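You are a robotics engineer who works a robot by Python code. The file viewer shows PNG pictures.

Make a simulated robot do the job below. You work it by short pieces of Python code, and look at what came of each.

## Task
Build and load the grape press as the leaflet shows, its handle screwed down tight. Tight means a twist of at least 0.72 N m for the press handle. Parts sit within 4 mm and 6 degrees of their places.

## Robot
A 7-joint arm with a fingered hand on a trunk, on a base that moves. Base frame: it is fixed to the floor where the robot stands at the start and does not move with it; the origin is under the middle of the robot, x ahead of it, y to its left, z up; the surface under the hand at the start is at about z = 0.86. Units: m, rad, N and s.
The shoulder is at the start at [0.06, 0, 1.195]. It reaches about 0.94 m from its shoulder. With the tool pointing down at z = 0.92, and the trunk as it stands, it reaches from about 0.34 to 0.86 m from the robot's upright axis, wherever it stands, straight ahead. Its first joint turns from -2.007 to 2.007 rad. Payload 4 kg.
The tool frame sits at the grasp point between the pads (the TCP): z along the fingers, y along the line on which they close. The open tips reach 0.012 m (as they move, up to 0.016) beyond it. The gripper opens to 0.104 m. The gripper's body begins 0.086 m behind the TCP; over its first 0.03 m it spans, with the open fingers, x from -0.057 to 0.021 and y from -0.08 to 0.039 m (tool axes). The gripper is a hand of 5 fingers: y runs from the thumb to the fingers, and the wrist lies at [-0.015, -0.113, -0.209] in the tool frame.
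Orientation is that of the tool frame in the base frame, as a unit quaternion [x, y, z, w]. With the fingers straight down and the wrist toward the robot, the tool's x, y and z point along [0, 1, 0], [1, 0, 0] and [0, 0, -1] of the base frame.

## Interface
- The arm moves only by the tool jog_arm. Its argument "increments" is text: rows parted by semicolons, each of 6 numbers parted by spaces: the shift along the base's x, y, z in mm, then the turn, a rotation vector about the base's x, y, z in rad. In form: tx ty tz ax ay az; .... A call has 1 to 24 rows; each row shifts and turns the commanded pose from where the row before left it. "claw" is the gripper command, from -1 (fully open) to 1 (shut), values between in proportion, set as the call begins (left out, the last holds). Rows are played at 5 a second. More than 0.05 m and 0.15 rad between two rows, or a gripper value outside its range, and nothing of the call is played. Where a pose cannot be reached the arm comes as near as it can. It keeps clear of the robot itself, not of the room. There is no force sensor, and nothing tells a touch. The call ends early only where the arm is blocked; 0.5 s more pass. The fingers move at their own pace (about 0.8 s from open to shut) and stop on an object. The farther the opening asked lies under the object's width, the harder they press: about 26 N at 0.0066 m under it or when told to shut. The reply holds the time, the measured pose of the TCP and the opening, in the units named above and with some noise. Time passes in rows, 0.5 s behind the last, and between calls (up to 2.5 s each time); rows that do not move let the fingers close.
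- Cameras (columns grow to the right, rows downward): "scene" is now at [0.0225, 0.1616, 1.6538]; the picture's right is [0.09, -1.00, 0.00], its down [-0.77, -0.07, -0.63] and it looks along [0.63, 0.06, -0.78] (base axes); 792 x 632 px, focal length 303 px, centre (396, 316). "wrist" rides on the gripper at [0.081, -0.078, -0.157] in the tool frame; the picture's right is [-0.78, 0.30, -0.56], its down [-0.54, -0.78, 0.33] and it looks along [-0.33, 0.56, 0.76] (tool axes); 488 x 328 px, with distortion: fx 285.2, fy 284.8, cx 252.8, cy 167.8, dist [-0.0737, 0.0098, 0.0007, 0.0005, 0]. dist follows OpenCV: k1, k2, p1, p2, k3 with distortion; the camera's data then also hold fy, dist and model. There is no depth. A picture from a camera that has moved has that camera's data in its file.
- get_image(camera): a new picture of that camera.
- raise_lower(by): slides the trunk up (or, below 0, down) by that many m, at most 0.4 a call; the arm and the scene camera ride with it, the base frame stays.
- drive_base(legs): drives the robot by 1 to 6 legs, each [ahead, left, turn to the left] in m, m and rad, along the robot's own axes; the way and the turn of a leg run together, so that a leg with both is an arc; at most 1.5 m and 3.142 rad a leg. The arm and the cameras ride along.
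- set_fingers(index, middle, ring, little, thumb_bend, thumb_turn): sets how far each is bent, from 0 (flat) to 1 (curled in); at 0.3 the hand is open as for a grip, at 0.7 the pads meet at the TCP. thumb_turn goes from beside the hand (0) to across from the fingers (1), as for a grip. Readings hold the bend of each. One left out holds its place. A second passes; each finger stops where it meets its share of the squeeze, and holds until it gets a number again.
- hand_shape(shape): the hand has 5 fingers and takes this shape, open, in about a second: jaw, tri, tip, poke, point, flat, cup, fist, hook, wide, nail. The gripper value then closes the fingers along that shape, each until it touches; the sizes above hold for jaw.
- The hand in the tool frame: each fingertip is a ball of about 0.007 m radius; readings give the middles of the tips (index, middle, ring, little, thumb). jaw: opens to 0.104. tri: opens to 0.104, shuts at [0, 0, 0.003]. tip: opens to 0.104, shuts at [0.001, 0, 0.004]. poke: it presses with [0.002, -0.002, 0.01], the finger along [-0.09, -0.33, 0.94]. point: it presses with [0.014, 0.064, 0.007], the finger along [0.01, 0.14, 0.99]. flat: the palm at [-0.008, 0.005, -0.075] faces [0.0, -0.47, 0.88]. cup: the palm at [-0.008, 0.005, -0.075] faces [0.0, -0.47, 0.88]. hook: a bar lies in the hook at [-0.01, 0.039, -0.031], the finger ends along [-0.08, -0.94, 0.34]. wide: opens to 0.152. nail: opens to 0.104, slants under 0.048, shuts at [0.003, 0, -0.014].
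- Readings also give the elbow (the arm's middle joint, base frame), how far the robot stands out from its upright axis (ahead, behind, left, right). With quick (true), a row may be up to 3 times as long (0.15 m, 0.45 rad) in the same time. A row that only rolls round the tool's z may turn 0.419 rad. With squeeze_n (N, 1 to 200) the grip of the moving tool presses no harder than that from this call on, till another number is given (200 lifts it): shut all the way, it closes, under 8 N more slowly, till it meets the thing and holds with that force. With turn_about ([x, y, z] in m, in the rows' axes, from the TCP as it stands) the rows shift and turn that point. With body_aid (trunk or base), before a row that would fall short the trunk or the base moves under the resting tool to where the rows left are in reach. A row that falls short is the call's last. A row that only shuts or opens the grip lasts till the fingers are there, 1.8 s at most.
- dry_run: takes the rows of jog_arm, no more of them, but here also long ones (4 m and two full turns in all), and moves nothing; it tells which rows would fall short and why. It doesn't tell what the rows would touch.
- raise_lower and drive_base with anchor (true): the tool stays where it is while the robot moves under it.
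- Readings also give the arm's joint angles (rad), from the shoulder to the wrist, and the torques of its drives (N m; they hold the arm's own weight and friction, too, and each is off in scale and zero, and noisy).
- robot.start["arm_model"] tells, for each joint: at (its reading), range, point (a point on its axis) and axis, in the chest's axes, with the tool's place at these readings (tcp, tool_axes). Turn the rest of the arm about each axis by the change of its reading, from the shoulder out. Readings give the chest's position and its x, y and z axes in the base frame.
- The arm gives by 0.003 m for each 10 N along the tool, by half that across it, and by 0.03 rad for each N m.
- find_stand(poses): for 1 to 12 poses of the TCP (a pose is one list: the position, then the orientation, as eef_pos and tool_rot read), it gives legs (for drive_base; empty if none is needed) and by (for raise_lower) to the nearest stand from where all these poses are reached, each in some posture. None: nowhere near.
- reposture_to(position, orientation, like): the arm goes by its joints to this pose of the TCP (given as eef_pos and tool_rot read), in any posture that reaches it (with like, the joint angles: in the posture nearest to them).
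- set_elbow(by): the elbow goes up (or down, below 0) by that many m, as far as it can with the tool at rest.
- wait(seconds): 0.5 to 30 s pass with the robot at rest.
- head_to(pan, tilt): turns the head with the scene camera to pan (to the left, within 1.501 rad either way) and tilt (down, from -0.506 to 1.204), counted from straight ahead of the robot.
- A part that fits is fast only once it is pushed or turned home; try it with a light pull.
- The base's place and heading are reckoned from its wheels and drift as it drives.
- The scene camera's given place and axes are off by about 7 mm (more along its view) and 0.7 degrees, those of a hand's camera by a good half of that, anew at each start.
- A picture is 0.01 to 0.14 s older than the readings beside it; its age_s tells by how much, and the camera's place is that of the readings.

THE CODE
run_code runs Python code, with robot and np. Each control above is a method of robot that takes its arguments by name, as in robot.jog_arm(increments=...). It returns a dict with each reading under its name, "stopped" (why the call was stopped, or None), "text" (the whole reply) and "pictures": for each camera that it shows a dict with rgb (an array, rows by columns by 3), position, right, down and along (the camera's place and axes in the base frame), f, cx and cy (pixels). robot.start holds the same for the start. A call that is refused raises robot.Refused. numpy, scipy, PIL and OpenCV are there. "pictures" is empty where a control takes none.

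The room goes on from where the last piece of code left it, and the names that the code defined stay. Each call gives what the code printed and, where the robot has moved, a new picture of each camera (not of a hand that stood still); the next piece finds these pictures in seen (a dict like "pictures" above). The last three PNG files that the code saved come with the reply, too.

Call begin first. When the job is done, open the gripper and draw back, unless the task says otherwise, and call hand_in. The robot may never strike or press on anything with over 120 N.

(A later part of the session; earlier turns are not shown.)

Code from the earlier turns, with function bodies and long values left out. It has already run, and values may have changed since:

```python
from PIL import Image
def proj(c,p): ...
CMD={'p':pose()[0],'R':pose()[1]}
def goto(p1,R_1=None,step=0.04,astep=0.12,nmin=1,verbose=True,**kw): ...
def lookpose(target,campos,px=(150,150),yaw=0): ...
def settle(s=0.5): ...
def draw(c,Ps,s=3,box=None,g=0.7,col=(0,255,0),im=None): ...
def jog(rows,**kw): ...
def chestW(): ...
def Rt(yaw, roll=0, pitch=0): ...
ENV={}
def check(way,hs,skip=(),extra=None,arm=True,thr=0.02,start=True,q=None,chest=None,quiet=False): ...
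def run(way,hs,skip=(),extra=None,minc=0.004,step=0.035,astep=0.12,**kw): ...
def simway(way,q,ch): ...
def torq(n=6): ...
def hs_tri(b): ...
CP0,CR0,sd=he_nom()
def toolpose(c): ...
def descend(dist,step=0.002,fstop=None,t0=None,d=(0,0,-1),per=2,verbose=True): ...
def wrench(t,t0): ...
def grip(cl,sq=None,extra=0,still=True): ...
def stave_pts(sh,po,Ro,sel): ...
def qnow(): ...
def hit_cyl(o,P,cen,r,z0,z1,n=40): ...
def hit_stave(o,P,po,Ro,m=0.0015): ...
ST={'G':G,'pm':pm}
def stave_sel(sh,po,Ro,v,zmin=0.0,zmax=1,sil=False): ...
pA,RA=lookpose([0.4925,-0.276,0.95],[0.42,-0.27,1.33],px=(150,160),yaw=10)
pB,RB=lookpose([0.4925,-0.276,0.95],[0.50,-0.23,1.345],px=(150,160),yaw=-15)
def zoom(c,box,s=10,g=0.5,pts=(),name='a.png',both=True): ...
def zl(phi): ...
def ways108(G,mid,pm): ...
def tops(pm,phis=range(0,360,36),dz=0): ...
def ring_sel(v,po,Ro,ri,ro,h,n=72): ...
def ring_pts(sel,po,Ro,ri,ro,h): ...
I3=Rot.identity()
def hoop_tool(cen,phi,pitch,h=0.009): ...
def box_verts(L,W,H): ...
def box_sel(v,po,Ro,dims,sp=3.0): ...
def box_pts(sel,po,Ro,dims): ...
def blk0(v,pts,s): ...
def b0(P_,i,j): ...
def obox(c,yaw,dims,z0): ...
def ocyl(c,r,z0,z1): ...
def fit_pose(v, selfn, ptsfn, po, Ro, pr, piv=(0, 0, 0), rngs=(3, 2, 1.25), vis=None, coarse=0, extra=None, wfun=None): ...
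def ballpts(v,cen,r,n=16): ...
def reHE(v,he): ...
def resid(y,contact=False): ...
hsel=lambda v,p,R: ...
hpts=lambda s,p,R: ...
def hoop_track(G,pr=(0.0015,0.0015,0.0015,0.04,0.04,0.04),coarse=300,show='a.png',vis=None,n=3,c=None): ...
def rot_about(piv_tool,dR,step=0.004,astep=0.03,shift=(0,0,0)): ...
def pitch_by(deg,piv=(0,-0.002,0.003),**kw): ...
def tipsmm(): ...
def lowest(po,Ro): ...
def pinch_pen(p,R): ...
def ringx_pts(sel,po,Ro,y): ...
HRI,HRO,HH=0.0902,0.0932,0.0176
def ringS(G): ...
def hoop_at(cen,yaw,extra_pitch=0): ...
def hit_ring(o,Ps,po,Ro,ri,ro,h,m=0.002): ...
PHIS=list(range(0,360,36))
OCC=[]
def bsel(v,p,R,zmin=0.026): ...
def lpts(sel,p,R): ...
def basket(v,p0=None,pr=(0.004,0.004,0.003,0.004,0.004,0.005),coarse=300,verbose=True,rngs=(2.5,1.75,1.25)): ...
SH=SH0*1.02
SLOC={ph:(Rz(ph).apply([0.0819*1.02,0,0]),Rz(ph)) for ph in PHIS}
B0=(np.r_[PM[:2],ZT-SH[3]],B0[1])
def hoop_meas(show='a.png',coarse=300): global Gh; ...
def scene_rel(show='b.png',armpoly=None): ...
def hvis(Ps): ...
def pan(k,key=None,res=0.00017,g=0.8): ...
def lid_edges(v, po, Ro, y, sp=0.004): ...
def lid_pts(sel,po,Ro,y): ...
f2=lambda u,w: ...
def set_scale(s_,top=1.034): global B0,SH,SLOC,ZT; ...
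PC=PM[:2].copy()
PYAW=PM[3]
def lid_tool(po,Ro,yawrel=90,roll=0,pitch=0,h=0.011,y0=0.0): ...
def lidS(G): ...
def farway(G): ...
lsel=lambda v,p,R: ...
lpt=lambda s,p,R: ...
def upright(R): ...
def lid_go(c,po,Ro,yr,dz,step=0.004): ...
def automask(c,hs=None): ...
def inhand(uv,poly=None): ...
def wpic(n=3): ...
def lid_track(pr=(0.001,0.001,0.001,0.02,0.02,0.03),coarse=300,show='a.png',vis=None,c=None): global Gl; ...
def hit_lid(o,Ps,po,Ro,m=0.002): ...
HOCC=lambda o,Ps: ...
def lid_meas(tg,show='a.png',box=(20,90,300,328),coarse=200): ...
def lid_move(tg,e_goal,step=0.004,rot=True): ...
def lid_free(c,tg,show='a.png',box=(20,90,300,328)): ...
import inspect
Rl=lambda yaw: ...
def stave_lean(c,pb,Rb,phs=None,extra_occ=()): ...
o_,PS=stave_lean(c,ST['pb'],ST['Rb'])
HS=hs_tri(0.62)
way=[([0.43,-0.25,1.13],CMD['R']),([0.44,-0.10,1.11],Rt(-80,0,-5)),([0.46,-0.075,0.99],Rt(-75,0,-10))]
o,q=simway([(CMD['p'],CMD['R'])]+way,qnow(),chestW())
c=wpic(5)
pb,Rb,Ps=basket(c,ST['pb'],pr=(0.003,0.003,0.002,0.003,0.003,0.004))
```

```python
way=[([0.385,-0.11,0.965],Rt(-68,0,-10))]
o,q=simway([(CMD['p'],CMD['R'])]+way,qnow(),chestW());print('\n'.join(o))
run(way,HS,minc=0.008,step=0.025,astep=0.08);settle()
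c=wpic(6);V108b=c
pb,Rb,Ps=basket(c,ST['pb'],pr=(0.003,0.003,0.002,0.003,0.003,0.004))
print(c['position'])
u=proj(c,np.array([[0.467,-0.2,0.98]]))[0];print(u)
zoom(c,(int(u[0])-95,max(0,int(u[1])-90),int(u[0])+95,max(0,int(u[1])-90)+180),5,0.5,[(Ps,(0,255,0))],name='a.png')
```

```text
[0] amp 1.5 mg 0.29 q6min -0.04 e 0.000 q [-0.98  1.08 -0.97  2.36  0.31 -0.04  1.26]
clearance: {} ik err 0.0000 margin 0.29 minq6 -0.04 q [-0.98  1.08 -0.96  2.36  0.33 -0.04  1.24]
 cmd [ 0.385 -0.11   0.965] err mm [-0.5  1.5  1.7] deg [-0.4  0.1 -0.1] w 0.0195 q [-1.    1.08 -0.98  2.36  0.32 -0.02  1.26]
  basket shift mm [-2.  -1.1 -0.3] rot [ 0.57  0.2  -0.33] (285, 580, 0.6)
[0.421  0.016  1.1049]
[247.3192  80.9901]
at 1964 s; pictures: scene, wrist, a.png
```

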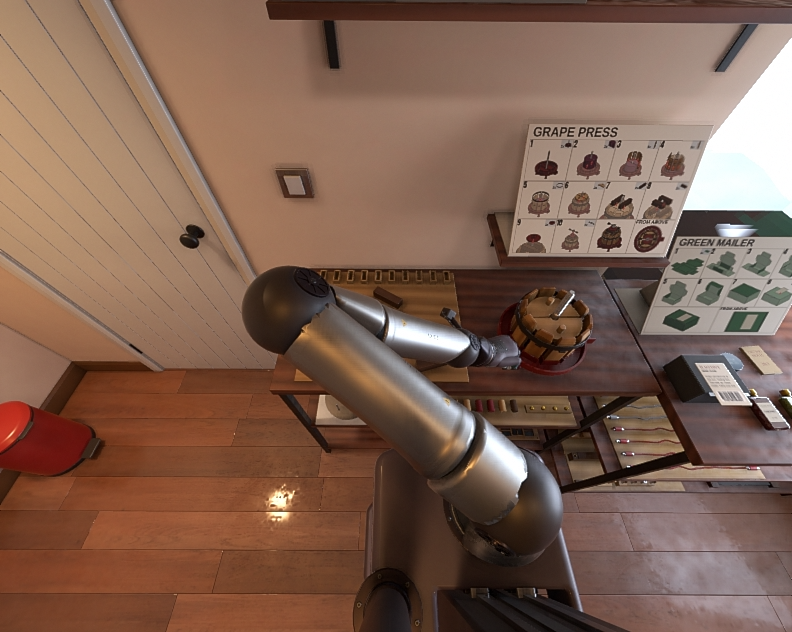

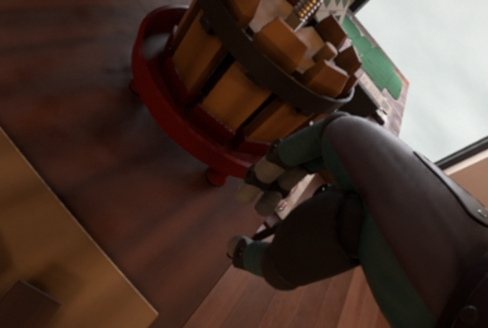

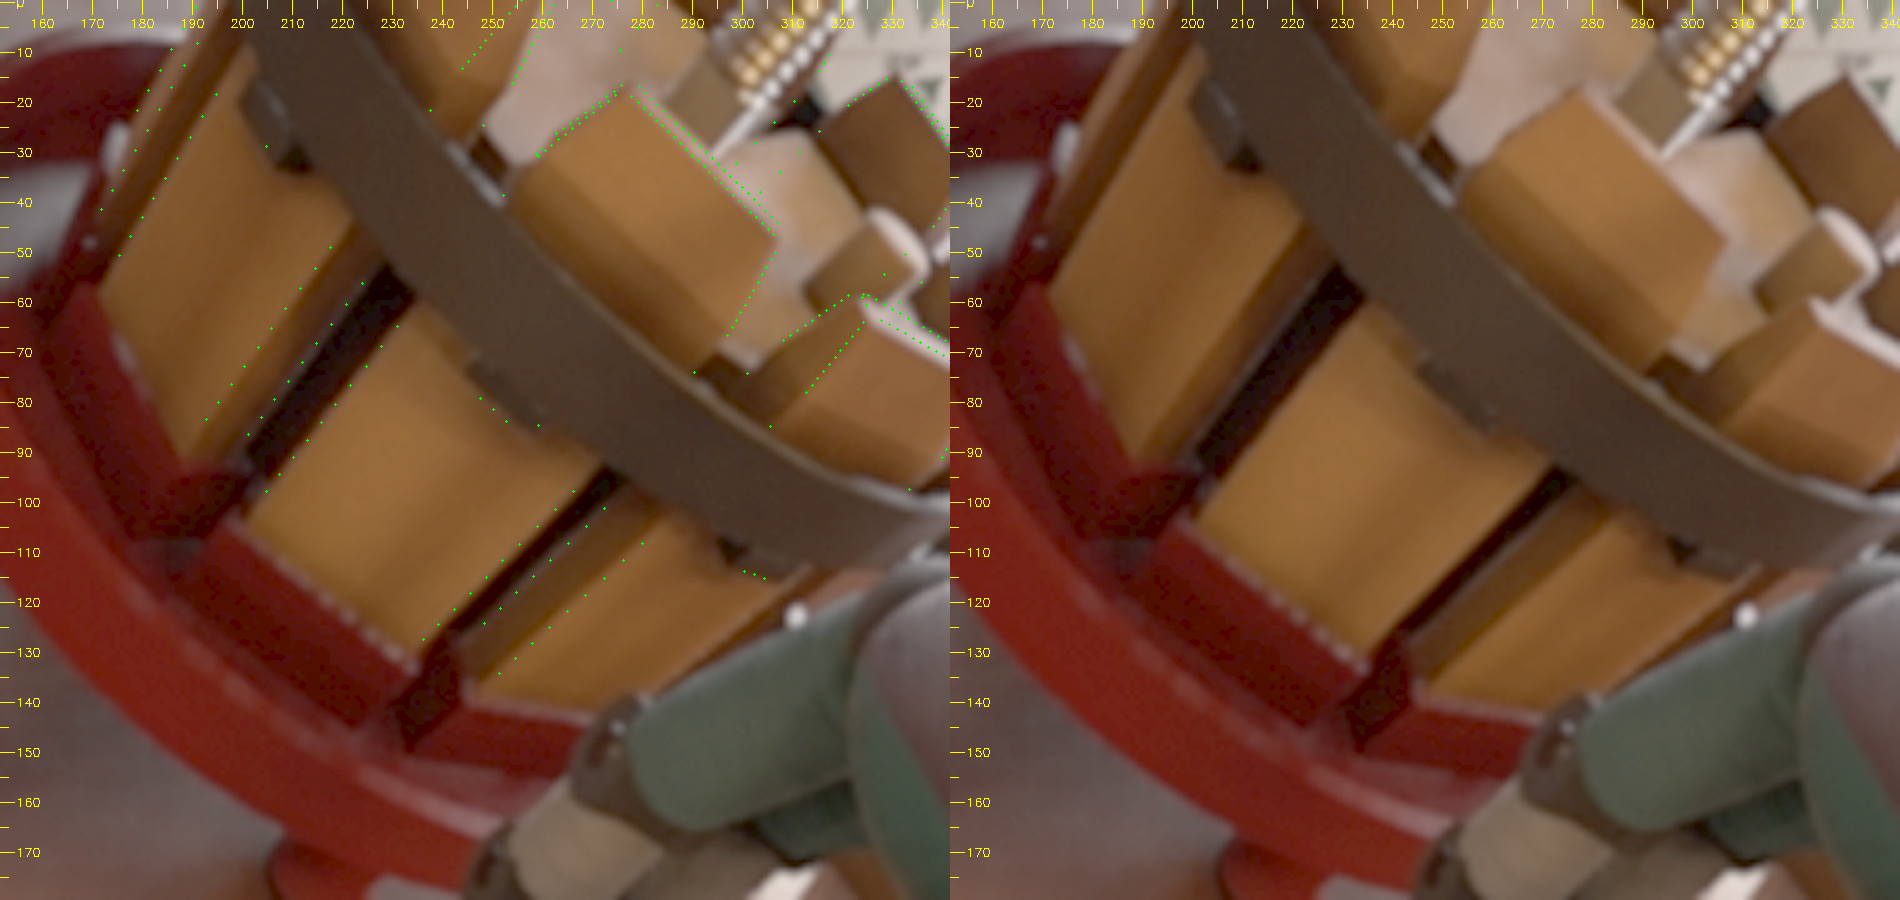

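```python
a108=np.radians(108)+PYAW;u108=np.array([np.cos(a108),np.sin(a108),0]);PC3=np.array([PC[0],PC[1],0])
R108=Rt(np.degrees(a108)-180,0,0)
pS=PC3+u108*0.078+[0,0,1.032]
HS=hs_tri(0.58)
way=[([0.44,-0.09,1.0],Rt(-72,0,-8)),([0.45,-0.12,1.07],R108),(pS+[0,0,0.03],R108)]
o,q=simway([(CMD['p'],CMD['R'])]+way+[(pS,R108)],qnow(),chestW());print('\n'.join(o))
check(way+[(pS,R108)],HS)
run(way,HS,minc=0.008,step=0.02,astep=0.08);grip(0.45)
c=wpic(4)
pb,Rb,Ps=basket(c,ST['pb'],pr=(0.003,0.003,0.002,0.003,0.003,0.004));ST['pb']=pb;ST['Rb']=Rb
o_,PS=stave_lean(c,pb,Rb)
pt,Rt_=toolpose(c);print('tool rel',(pt-pb)@u108,pt[2]-pb[2]-0.1232,np.cross(u108,pt-pb)[2])
zoom(c,(100,40,380,280),3.5,0.55,[(PS,(0,255,0))],name='a.png')
```

```text
[0] amp 1.3 mg 0.32 q6min 0.02 e 0.000 q [-1.02  1.03 -1.09  2.18  0.29  0.27  1.24]
[1] amp 0.7 mg 0.48 q6min 0.29 e 0.000 q [-0.89  0.73 -1.19  2.11  0.17  0.43  1.04]
[2] amp 1.9 mg 0.55 q6min 0.34 e 0.000 q [-0.53  0.72 -1.02  2.    0.17  0.34  0.87]
[3] amp 1.1 mg 0.64 q6min 0.26 e 0.000 q [-0.48  0.78 -0.95  2.01  0.2   0.26  0.88]
clearance: {'st108': (8, 'thumb', 3), 'lidN': (9, 'index', 3), 'hoop': (10, 'thumb', 3), 'lidF': (11, 'index', 3), 'rod': (16, 'middle', 2)} ik err 0.0000 margin 0.29 minq6 -0.04 q [-0.48  0.78 -0.95  2.01  0.2   0.26  0.88]
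clearance: {'rod': (16, 'middle', 2), 'st108': (19, 'index', 2)} ik err 0.0000 margin 0.29 minq6 -0.04 q [-0.53  0.72 -1.02  2.    0.17  0.34  0.87]
 cmd [ 0.4692 -0.2041  1.062 ] err mm [1.1 2.5 2.2] deg [-0.  -0.1  0.4] w 0.0195 q [-0.55  0.71 -1.04  2.01  0.18  0.34  0.86]
grip w 0.0265 [0.59, 0.59, 0.95, 0.96, 0.6, 1.0] [[8.7, 22.5, 4.3], [-8.8, 21.5, 4.0], [-25.3, -6.9, -54.7], [-35.6, -8.8, -61.5], [0.1, -21.6, 2.9]]
  basket shift mm [-1.4  3.9 -0.3] rot [-0.4  -0.19 -0.65] (293, 416, 0.56)
0 top shift radial 0.4 tangential -0.8 twist -2.7 (53, 75, 0.73)
36 top shift radial -0.1 tangential -0.9 twist 0.7 (64, 66, 0.43)
72 top shift radial 0.2 tangential -0.5 twist 0.5 (54, 76, 0.68)
108 top shift radial -5.6 tangential 1.7 twist 0.7 (56, 60, 0.43)
144 top shift radial 0.0 tangential 0.0 twist 0.0 (0, 0, 0.0)
180 top shift radial 0.0 tangential 0.0 twist 0.0 (0, 0, 0.0)
216 top shift radial 0.0 tangential 0.0 twist 0.0 (0, 0, 0.0)
252 top shift radial 0.0 tangential 0.0 twist 0.0 (0, 0, 0.0)
288 top shift radial 0.1 tangential 0.8 twist 0.2 (40, 48, 0.42)
324 top shift radial -0.5 tangential -0.1 twist 0.7 (50, 50, 0.44)
tool rel 0.07723001755372683 0.030307366058665547 -0.0011562482031718356
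at 1969 s; pictures: scene, wrist, a.png
```

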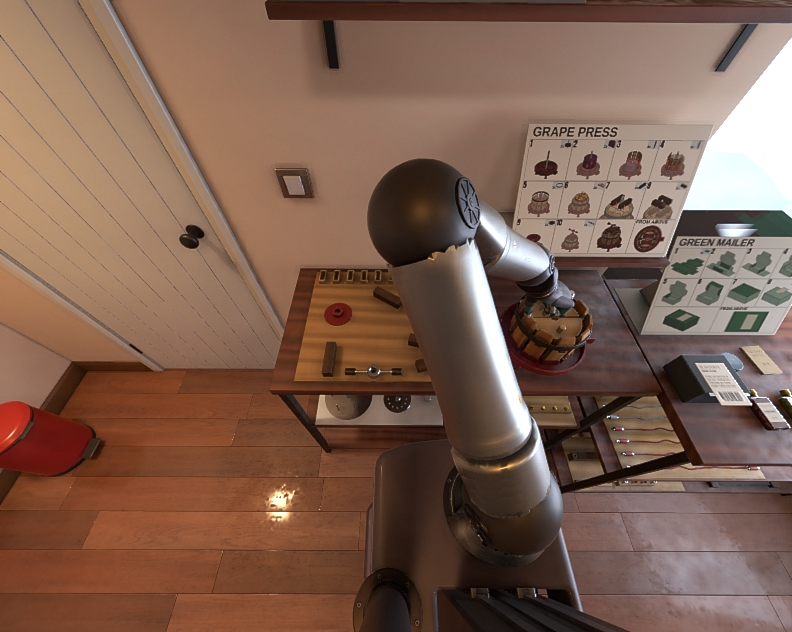

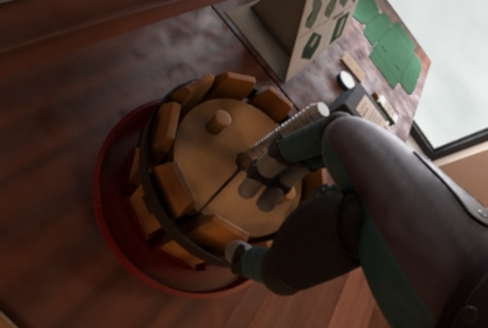

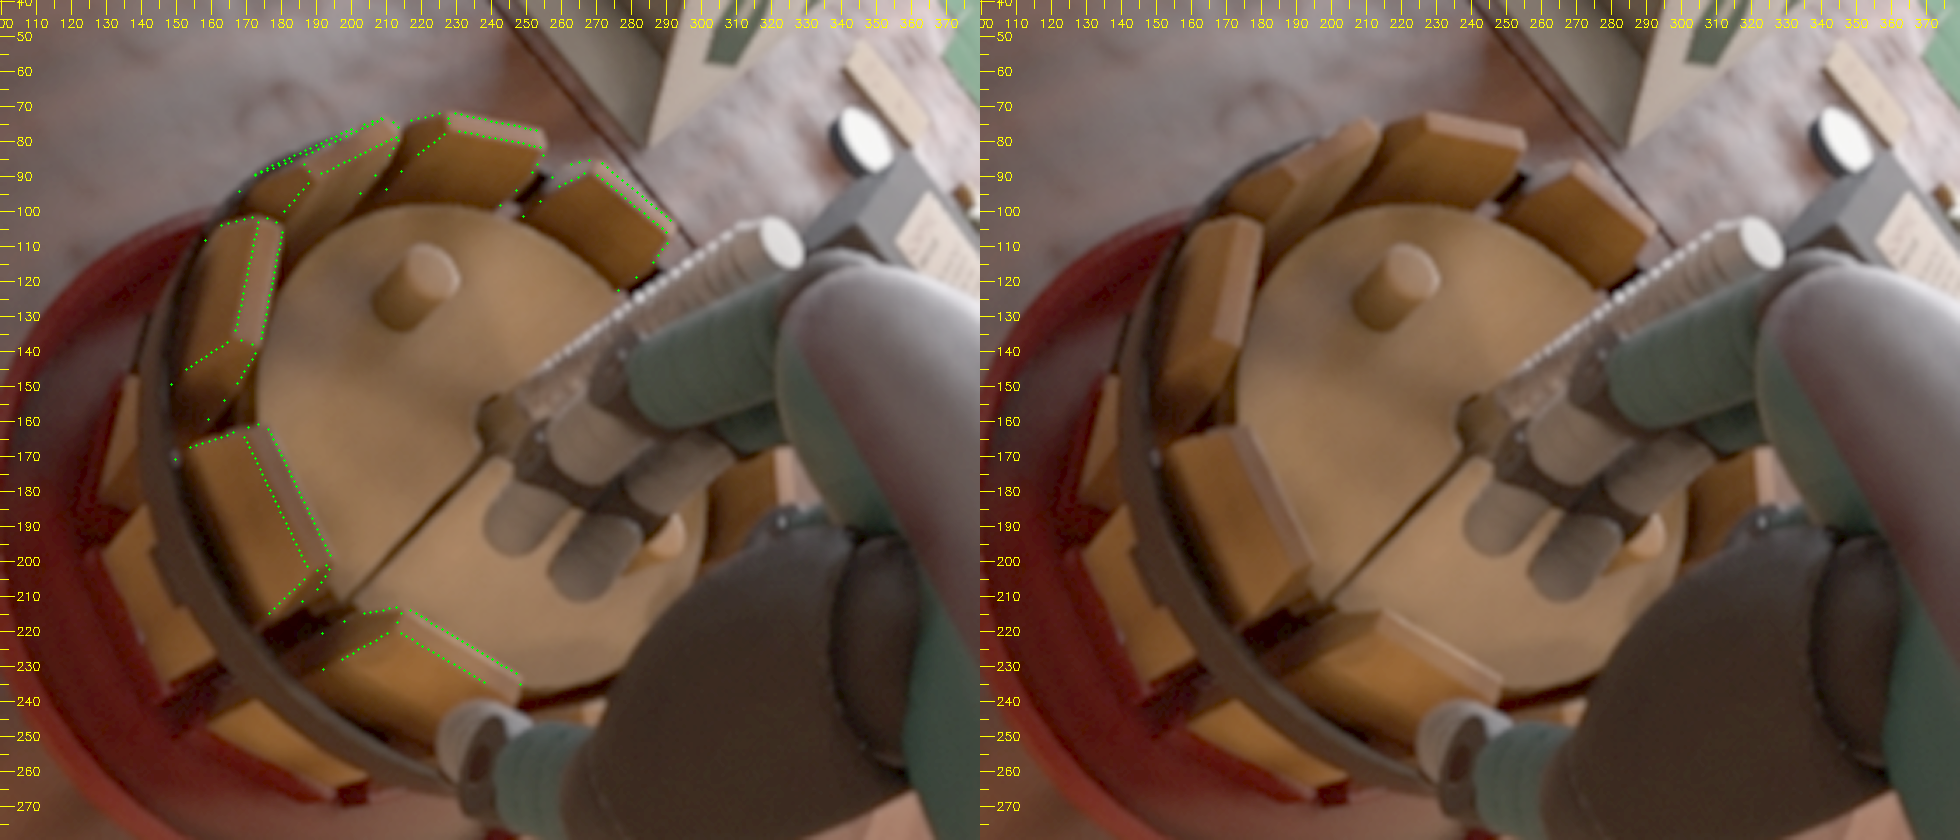

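```python
goto(CMD['p']+[0,0,-0.018],step=0.004,verbose=False);settle()
t0=torq(3)
descend(0.015,0.003,3,t0);settle()
def st108():
    c=wpic(4);pb,Rb,Ps=basket(c,ST['pb'],pr=(0.003,0.003,0.002,0.003,0.003,0.004),coarse=100,verbose=False)
    o_,PS=stave_lean(c,pb,Rb,phs=[72,108]);pt,Rt_=toolpose(c);print('tool rel',np.round(np.array([(pt-pb)@u108,pt[2]-pb[2]-0.1232,np.cross(u108,pt-pb)[2]])*1000,1))
    return c,PS
c,PS=st108()
t0=torq(3)
for i in range(7):
    jog([np.r_[u108*1.0,0,0,0]]*2);w=wrench(torq(2),t0);print(i,np.round(w,2))
    if np.linalg.norm(w[:3])>5: break
c,PS=st108()
zoom(c,(100,40,380,280),3.5,0.55,[(PS,(0,255,0))],name='a.png')
```

```text
descent (mm,F,dz): [(3.0, 0.6, np.float64(1.6)), (6.0, 0.6, np.float64(2.5)), (9.0, 0.3, np.float64(2.0)), (12.0, -0.0, np.float64(1.9)), (15.0, -0.0, np.float64(1.4))]
72 top shift radial -0.1 tangential 0.1 twist -0.2 (75, 91, 0.55)
108 top shift radial -3.7 tangential 1.5 twist -2.1 (64, 67, 0.66)
tool rel [77.3 -2.6 -1.1]
0 [ 0.07 -0.01 -0.21]
1 [0.   0.2  0.15]
2 [ 0.13 -0.06 -0.07]
3 [-0.01  0.19  0.33]
4 [-0.08  0.24  0.66]
5 [ 0.18 -0.79  0.23]
6 [ 0.4  -1.99  1.53]
72 top shift radial 0.5 tangential -0.2 twist 2.9 (75, 88, 0.63)
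108 top shift radial -2.7 tangential 2.6 twist -1.9 (16, 18, 0.47)
tool rel [90.8 -1.4 -1.3]
at 1991 s; pictures: scene, wrist, a.png
```

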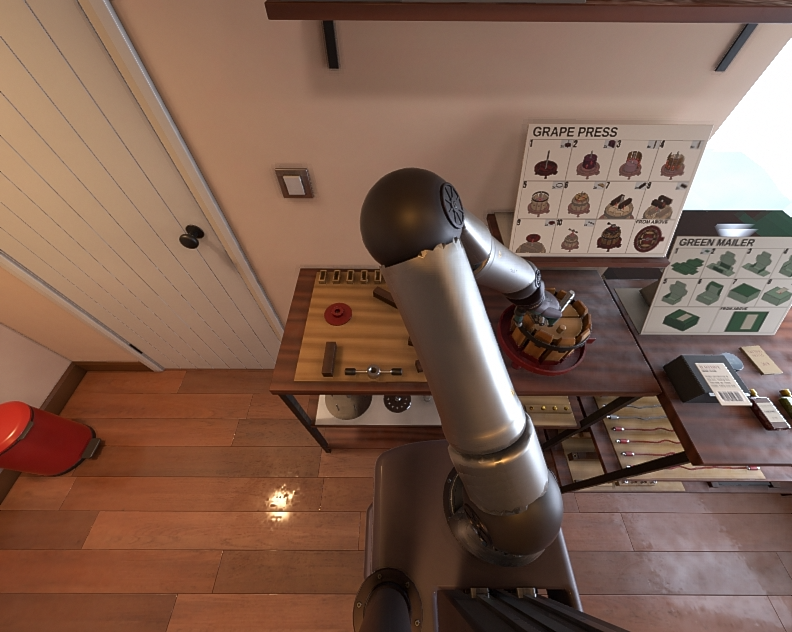

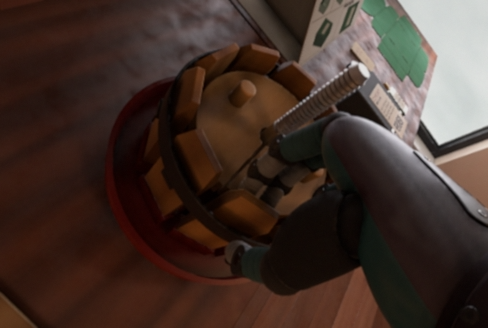

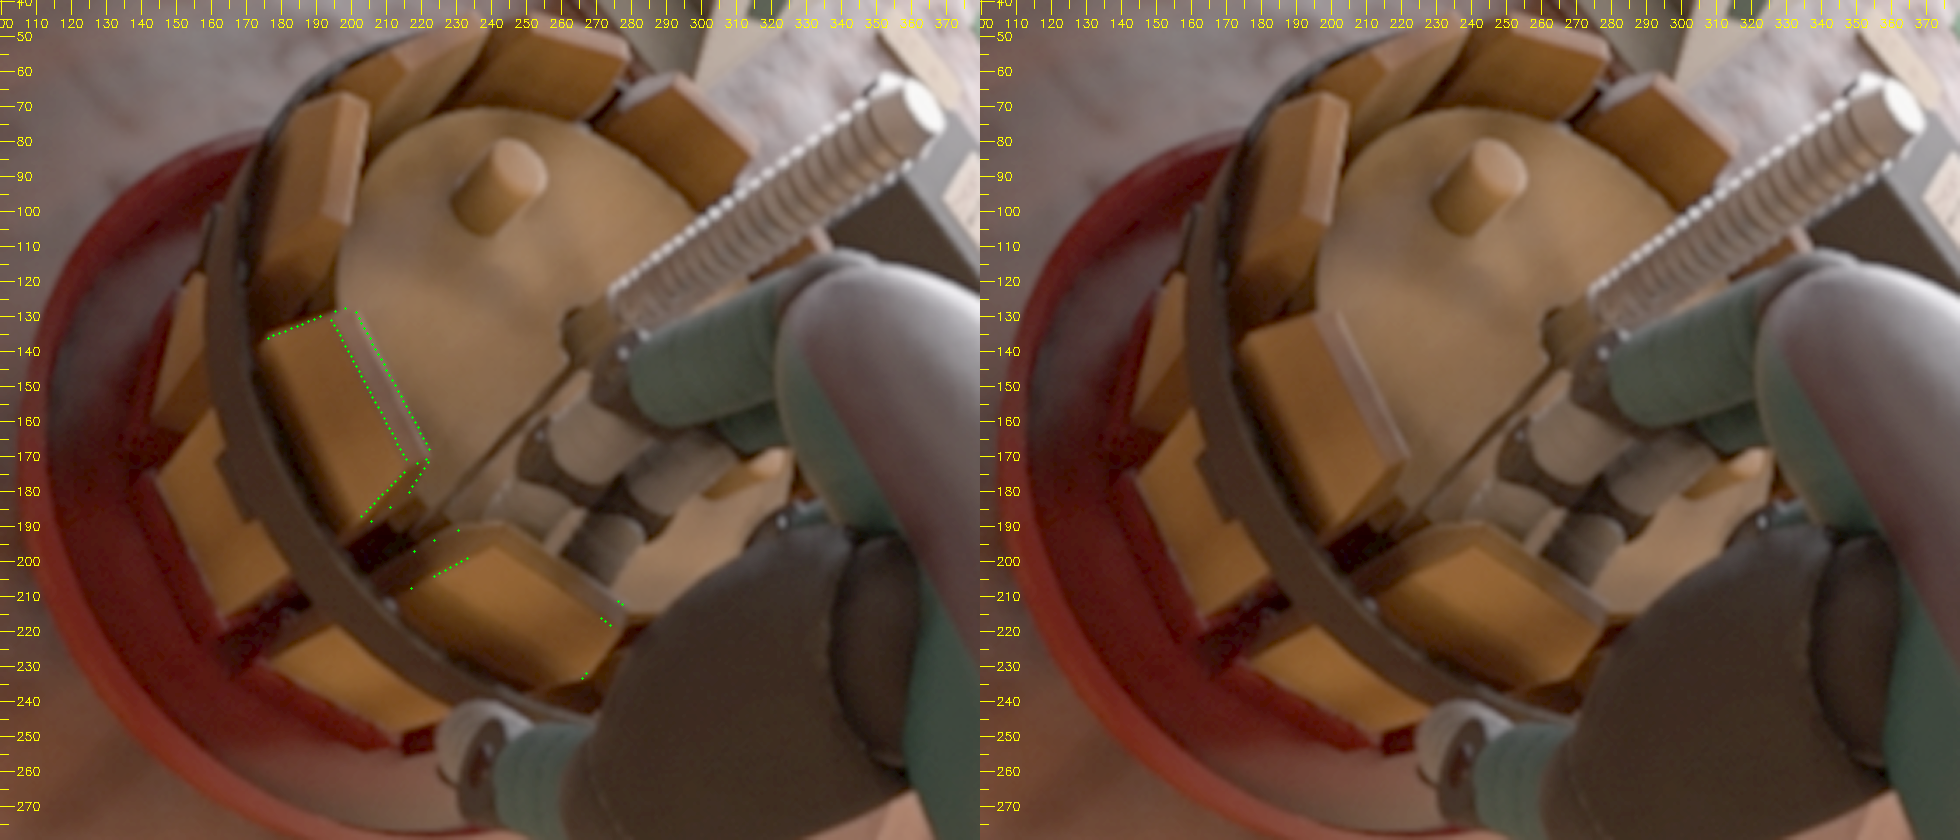

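```python
for i in range(4):
    jog([np.r_[u108*1.0,0,0,0]]);w=wrench(torq(2),t0);print(i,np.round(w,2))
    if np.linalg.norm(w[:2])>4.5: break
c1,PS=st108()
goto(CMD['p']-u108*0.01,step=0.003,verbose=False)
goto(CMD['p']+[0,0,0.033],step=0.006,verbose=False);settle()
c,PS=st108()
zoom(c,(100,40,380,280),3.5,0.55,[(PS,(0,255,0))],name='a.png')
```

```text
0 [ 1.32 -3.4   0.18]
1 [ 1.39 -4.58 -0.37]
72 top shift radial 0.6 tangential -0.2 twist 2.8 (72, 87, 0.64)
108 top shift radial -3.2 tangential 2.9 twist -2.7 (16, 17, 0.48)
tool rel [91.4 -0.5 -2.1]
72 top shift radial 0.1 tangential -1.8 twist 0.7 (74, 78, 0.71)
108 top shift radial -6.0 tangential 1.4 twist -0.0 (59, 66, 0.45)
tool rel [80.1 28.8 -1.9]
at 1998 s; pictures: scene, wrist, a.png
```

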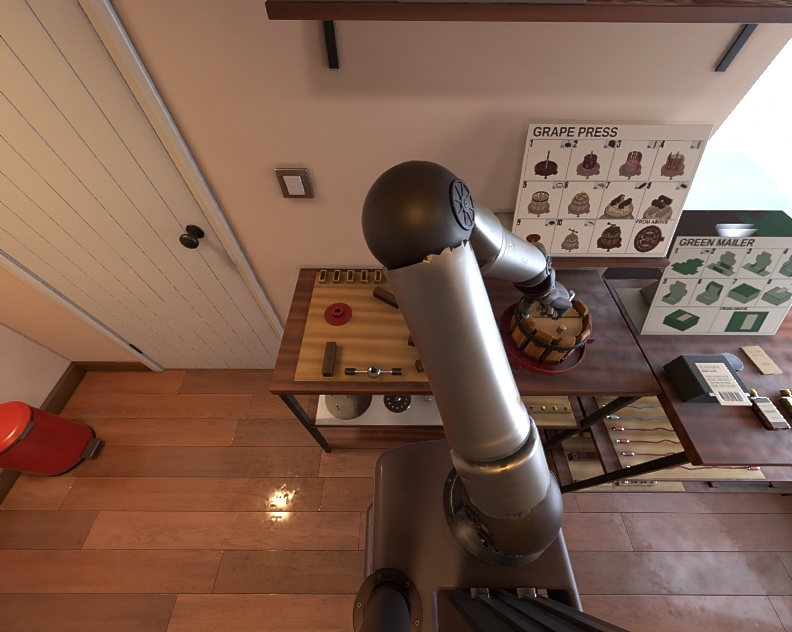

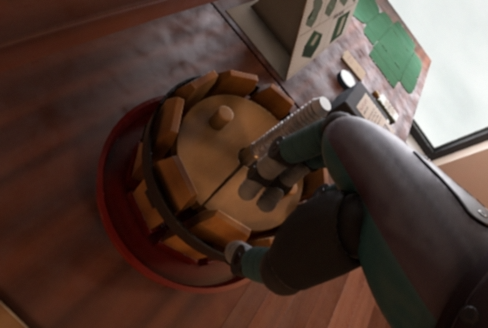

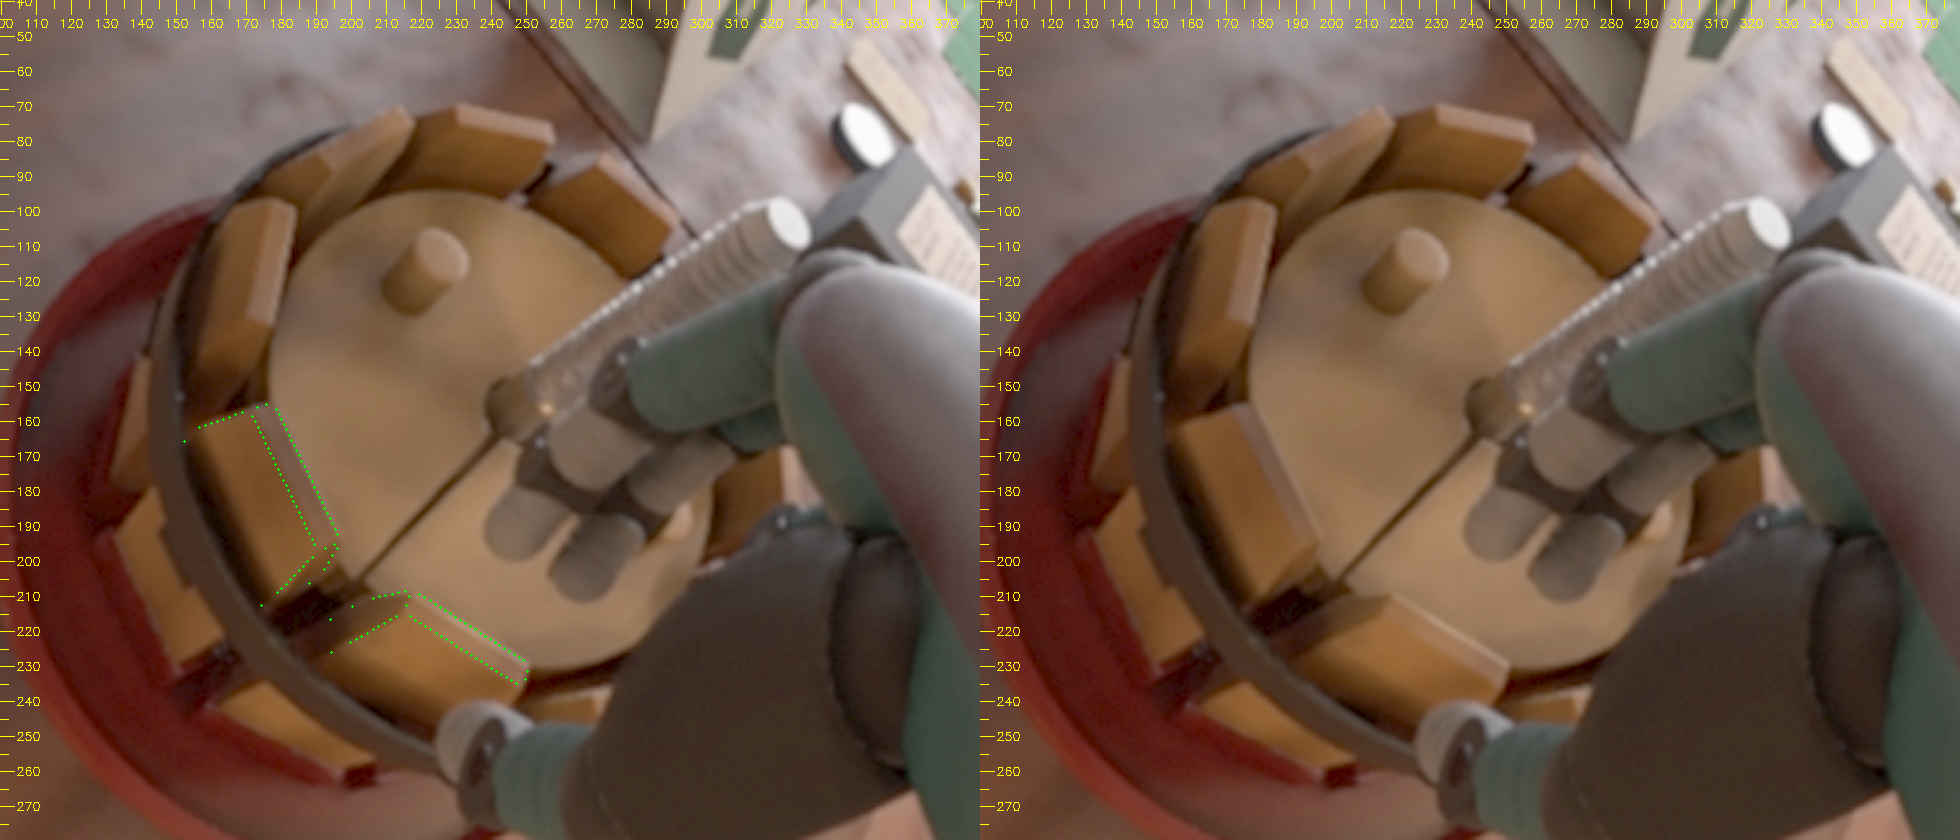

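```python
for v in (c1,c):
    pb,Rb,Ps=basket(v,ST['pb'],pr=(0.003,0.003,0.002,0.003,0.003,0.004),coarse=100)
    stave_lean(v,pb,Rb,phs=[0,36,72,108,288,324])
zoom(c1,(100,40,380,280),3.5,0.55,[],name='a.png')
```

```text
  basket shift mm [-1.4  3.7 -2.5] rot [-0.    0.02 -1.32] (282, 397, 0.61)
0 top shift radial -0.1 tangential -2.5 twist -3.2 (42, 53, 0.53)
36 top shift radial -0.0 tangential -1.8 twist 1.4 (62, 69, 0.43)
72 top shift radial 0.6 tangential -0.2 twist 2.9 (73, 87, 0.66)
108 top shift radial -3.2 tangential 2.9 twist -2.6 (16, 17, 0.49)
288 top shift radial 0.1 tangential 1.1 twist -0.3 (34, 50, 0.38)
324 top shift radial -0.6 tangential -1.0 twist 0.3 (52, 53, 0.56)
  basket shift mm [-1.9  4.6  0.4] rot [-0.38 -0.02 -1.19] (263, 415, 0.47)
0 top shift radial 0.2 tangential -1.7 twist -1.3 (52, 72, 0.58)
36 top shift radial -0.0 tangential -2.8 twist 0.9 (62, 66, 0.45)
72 top shift radial 0.1 tangential -1.8 twist 0.7 (74, 78, 0.71)
108 top shift radial -6.0 tangential 1.4 twist -0.0 (59, 66, 0.45)
288 top shift radial 0.2 tangential 2.8 twist 0.2 (39, 49, 0.56)
324 top shift radial -0.1 tangential 0.4 twist 1.0 (48, 48, 0.45)
at 1998 s; pictures: a.png
```

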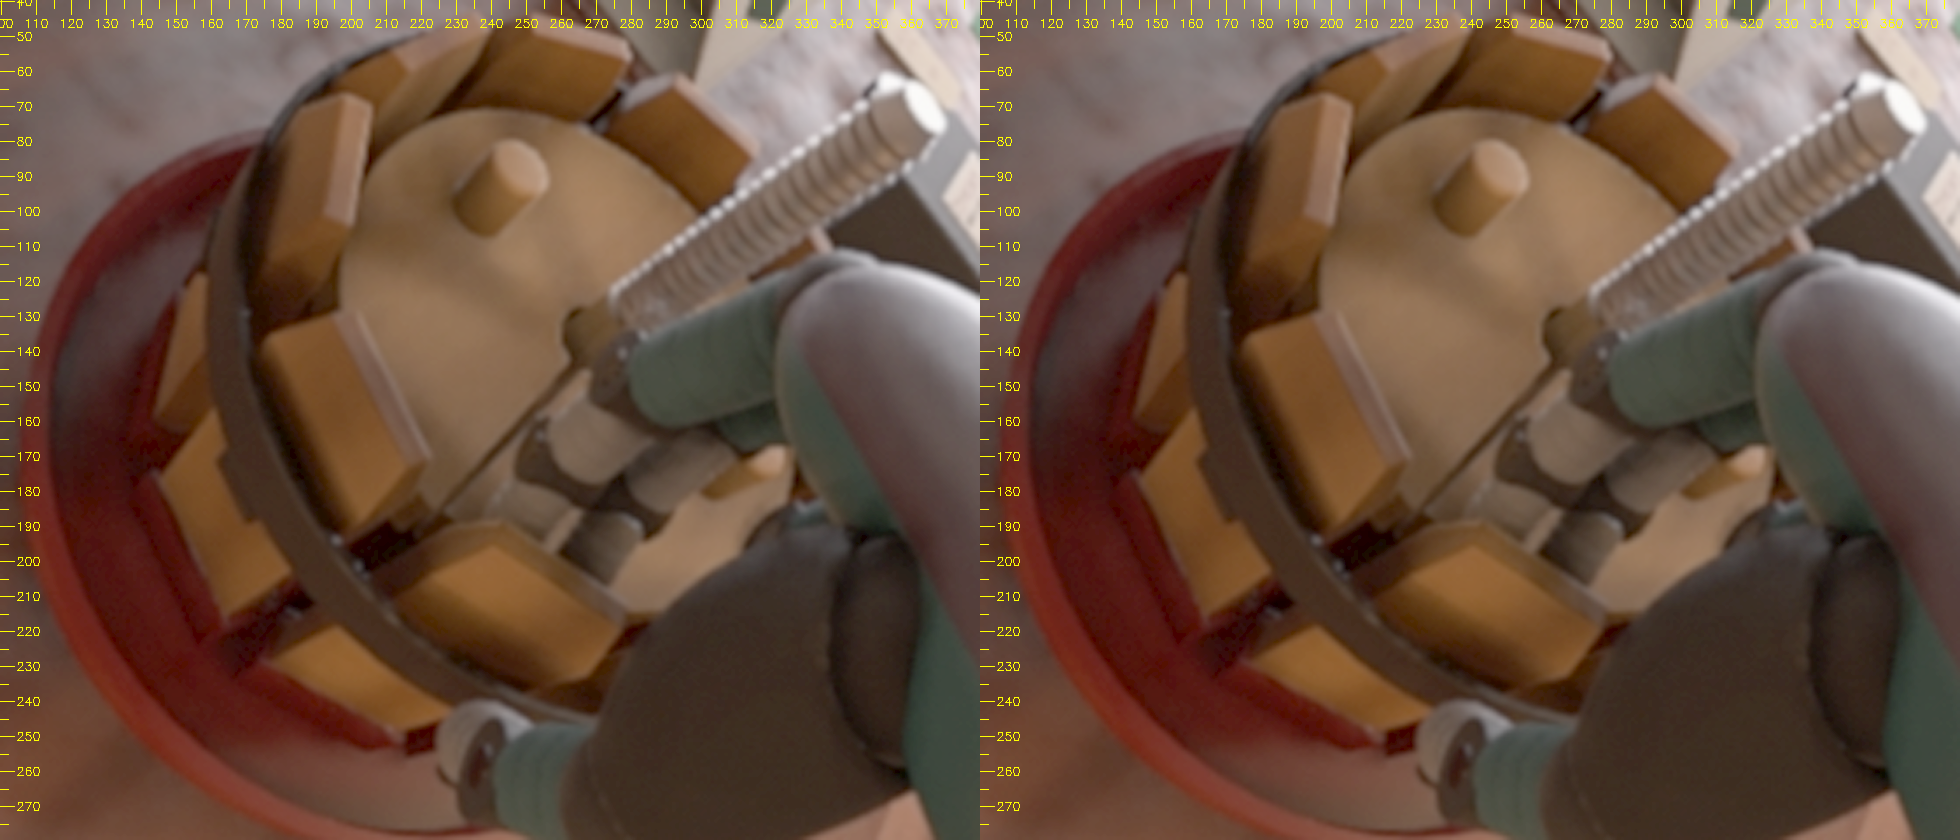

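```python
print(HRI,HRO,HH)
HS=hs_tri(0.58)
pT=np.array([0.425,-0.335,1.125]);RT=Rt(-90,8,14)
cam=pT+RT.apply(CP0);print('cam',cam)
way=[([0.43,-0.22,1.13],Rt(-80,4,7)),(pT,RT)]
o,q=simway([(CMD['p'],CMD['R'])]+way,qnow(),chestW());print('\n'.join(o))
check(way,HS,thr=0.06)
```

```text
0.0902 0.0932 0.0176
cam [ 0.4817 -0.2977  1.3065]
[0] amp 0.6 mg 0.63 q6min 0.37 e 0.000 q [-0.57  0.48 -1.19  2.01  0.14  0.55  0.82]
[1] amp 1.7 mg 0.66 q6min 0.55 e 0.000 q [ 0.03  0.55 -0.9   1.78  0.39  0.63  0.56]
clearance: {'rod': (17, 'index', 0), 'st108': (21, 'index', 0), 'st144': (27, 'middle', 0), 'st72': (27, 'index', 0), 'lidN': (39, 'index', 0), 'hoop': (40, 'thumb', 0), 'lidF': (40, 'index', 0), 'knobN': (50, 'middle', 0), 'mash': (52, 'index', 0), 'st180': (58, 'middle', 0), 'st36': (60, 'index', 0)} ik err 0.0000 margin 0.63 minq6 0.34 q [ 0.03  0.54 -0.9   1.78  0.38  0.63  0.56]
at 1998 s; pictures: none, as the robot has not moved
```

```python
run([(CMD['p']+[0,0.005,0.03],CMD['R'])]+way,HS,minc=0.008,step=0.02,astep=0.08);settle()
c=wpic(6);VT1=c
pb,Rb,Ps=basket(c,ST['pb'],pr=(0.003,0.003,0.002,0.003,0.003,0.004));ST['pb']=pb;ST['Rb']=Rb
o_,PS=stave_lean(c,pb,Rb)
def hoop_fit(c,pb):
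    def vis(Ps):
        o=c['position'];ok=~hit_cyl(o,Ps,pb[:2],0.0705,0.95,1.012)&~hit_cyl(o,Ps,pb[:2],0.010,1.0,1.11)
        for ph in PHIS: ok&=~hit_stave(o,Ps,pb+B0[1].apply(SLOC[ph][0]),B0[1]*SLOC[ph][1])
        return ok
    p0=pb+[0,0,0.0837];p,R,inf,Ph=fit_pose(c,hsel,hpts,p0,I3,(0.002,0.002,0.0007,0.005,0.005,1e-4),coarse=300,vis=vis)
    print('hoop - basket',np.round((p-p0)*1000,1),np.round(np.degrees(R.as_rotvec()),1),inf);return Ph
Ph=hoop_fit(c,pb)
u=proj(c,np.array([[PC[0],PC[1],1.02]]))[0].astype(int);print(u)
zoom(c,(max(0,u[0]-120),max(0,u[1]-115),max(0,u[0]-120)+240,min(328,u[1]+115)),4,0.5,[(PS,(0,255,0)),(Ph,(0,255,255))],name='a.png')
```

```text
clearance: {} ik err 0.0000 margin 0.64 minq6 0.34 q [ 0.03  0.55 -0.9   1.78  0.39  0.63  0.56]
 cmd [ 0.425 -0.335  1.125] err mm [1.9 1.9 1.7] deg [-0.2 -0.3  0. ] w 0.0268 q [ 0.02  0.54 -0.9   1.79  0.38  0.63  0.56]
  basket shift mm [-1.1  3.3  1.9] rot [-0.05  0.45  0.01] (390, 928, 0.56)
0 top shift radial -2.7 tangential 0.7 twist -0.5 (89, 92, 0.8)
36 top shift radial -0.0 tangential -0.2 twist -0.0 (99, 102, 0.52)
72 top shift radial 2.0 tangential -0.4 twist -1.1 (40, 76, 0.32)
108 top shift radial 0.0 tangential 0.0 twist 0.0 (0, 101, 0.0)
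144 top shift radial -10.1 tangential 1.2 twist -0.3 (23, 97, 0.33)
180 top shift radial 0.3 tangential -0.3 twist 0.4 (57, 80, 0.27)
216 top shift radial -0.4 tangential -0.0 twist 0.5 (59, 76, 0.41)
252 top shift radial -2.9 tangential 0.3 twist -0.0 (74, 76, 0.35)
288 top shift radial -3.9 tangential -0.2 twist -0.0 (78, 82, 0.4)
324 top shift radial -4.2 tangential 0.6 twist 0.2 (64, 88, 0.44)
hoop - basket [ 0.5 -2.7 -0.3] [-0.1  0.  -0. ] (24, 51, 0.57)
[122 242]
at 2001 s; pictures: scene, wrist, a.png
```

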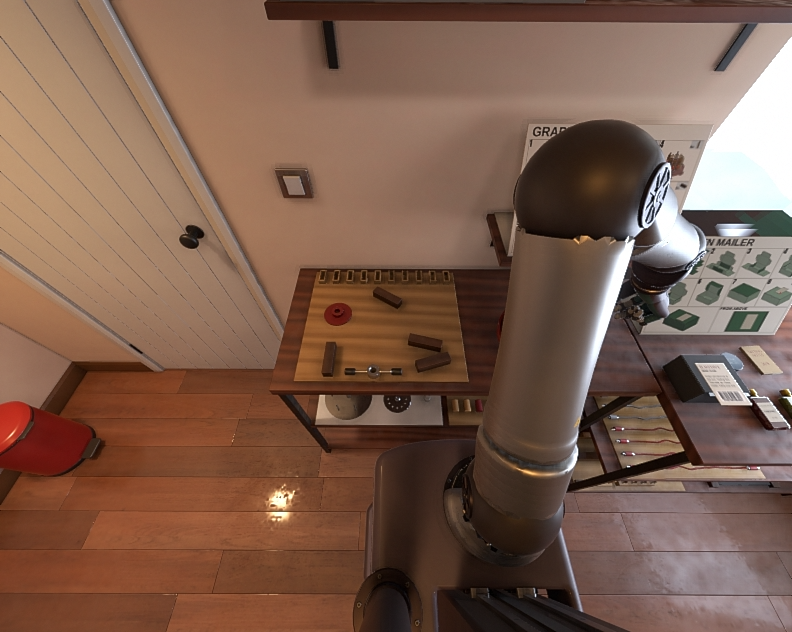

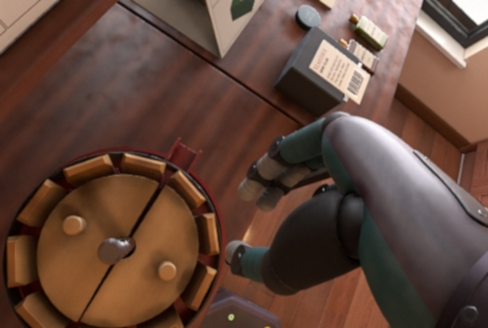

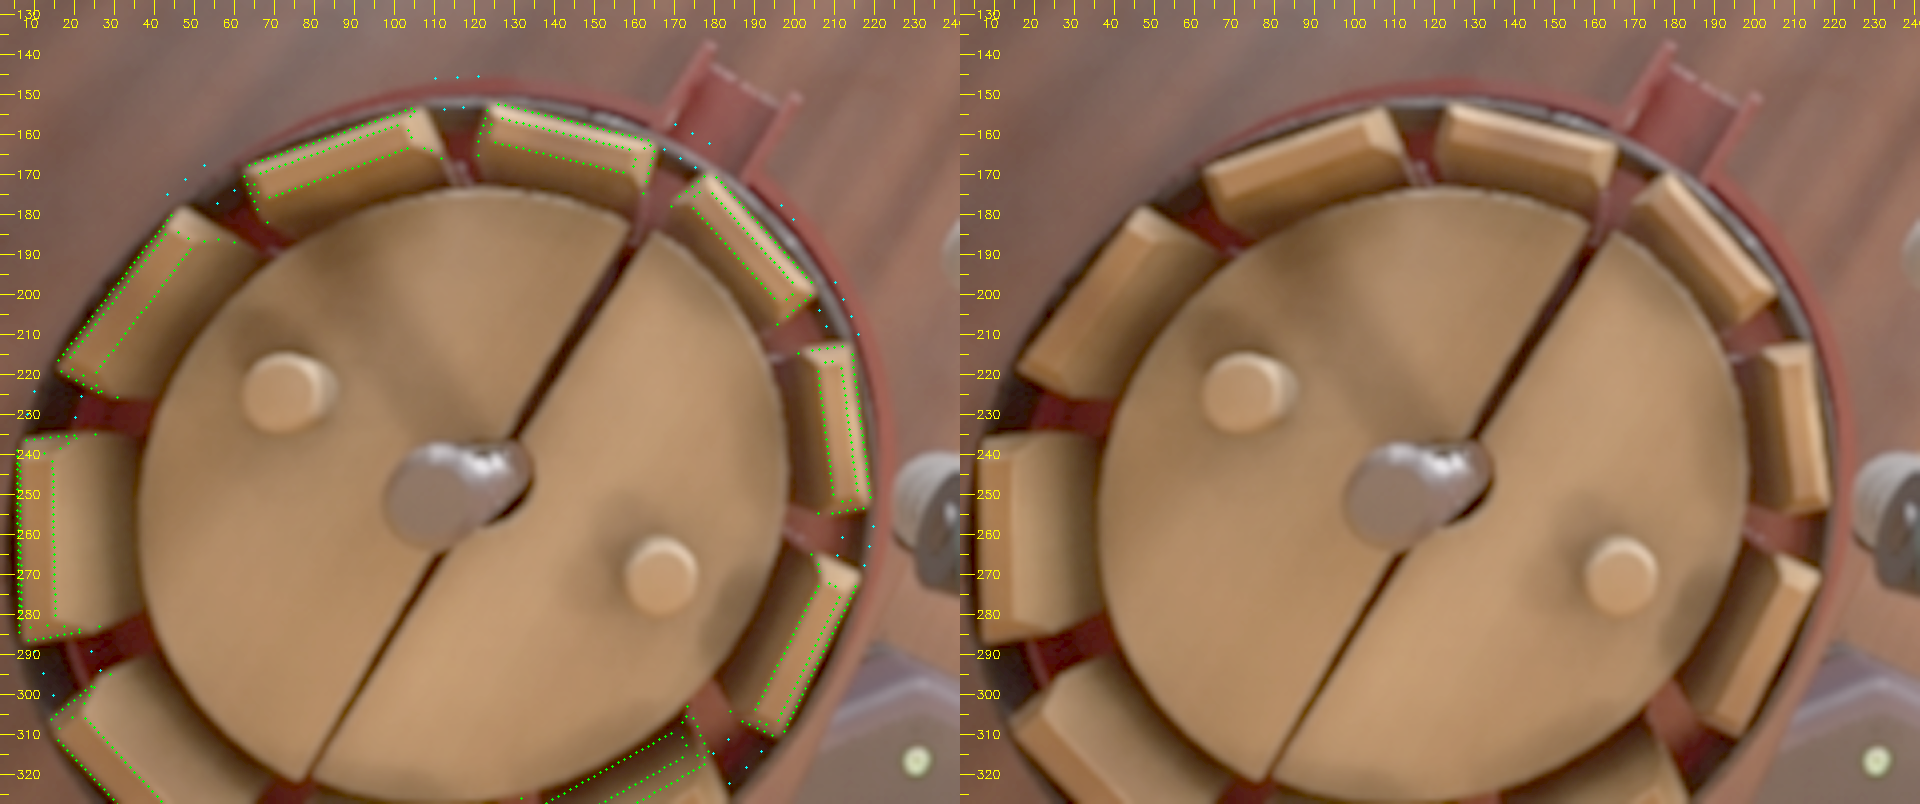

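```python
pT,RT=lookpose([PC[0],PC[1],1.02],np.array([0.487,-0.235,1.315]),(128,172),-90)
print(pT,np.round(RT.apply([0,0,1]),2))
way=[(pT,RT)]
o,q=simway([(CMD['p'],CMD['R'])]+way,qnow(),chestW());print('\n'.join(o))
run(way,HS,minc=0.015,step=0.02,astep=0.08);settle()
c=wpic(6);VT2=c
pb,Rb,Ps=basket(c,B0[0]+[-0.001,0.003,0],pr=(0.005,0.005,0.004,0.003,0.003,0.004),coarse=2000);ST['pb']=pb;ST['Rb']=Rb
o_,PS=stave_lean(c,pb,Rb)
Ph=hoop_fit(c,pb)
u=proj(c,np.array([[PC[0],PC[1],1.02]]))[0].astype(int);print(u)
zoom(c,(max(0,u[0]-120),max(0,u[1]-115),max(0,u[0]-120)+240,min(328,u[1]+115)),4,0.5,[(PS,(0,255,0)),(Ph,(0,255,255))],name='a.png')
```

```text
[ 0.4093 -0.272   1.1409] [ 0.02  0.24 -0.97]
[0] amp 1.6 mg 0.79 q6min 0.65 e 0.000 q [-0.28  0.49 -1.08  1.86  0.2   0.75  0.75]
clearance: {} ik err 0.0000 margin 0.79 minq6 0.63 q [-0.28  0.49 -1.08  1.86  0.2   0.75  0.75]
 cmd [ 0.4093 -0.272   1.1409] err mm [0.4 2.7 0.9] deg [-0.4 -0.4 -0.1] w 0.0268 q [-0.29  0.48 -1.09  1.87  0.19  0.74  0.77]
  basket shift mm [-2.8  5.5 -2.4] rot [-0.35  0.62  0.07] (512, 744, 0.58)
0 top shift radial -0.2 tangential -3.3 twist -0.2 (80, 80, 0.78)
36 top shift radial 0.9 tangential -4.0 twist 0.4 (53, 78, 0.75)
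72 top shift radial 1.3 tangential -3.9 twist -1.4 (51, 88, 0.71)
108 top shift radial -4.6 tangential -0.5 twist -0.9 (89, 92, 0.44)
144 top shift radial 0.1 tangential 1.6 twist 0.3 (56, 78, 0.36)
180 top shift radial -0.4 tangential 3.2 twist 0.5 (49, 66, 0.37)
216 top shift radial 0.8 tangential 3.6 twist -0.3 (61, 62, 0.4)
252 top shift radial 0.0 tangential 3.2 twist -1.1 (44, 49, 0.5)
288 top shift radial -0.0 tangential 0.4 twist -0.4 (47, 54, 0.61)
324 top shift radial -0.4 tangential -2.1 twist -0.2 (55, 57, 0.48)
hoop - basket [ 0.3  0.7 -0.1] [ 0.1 -0.1 -0. ] (34, 55, 0.51)
[131 169]
at 2003 s; pictures: scene, wrist, a.png
```

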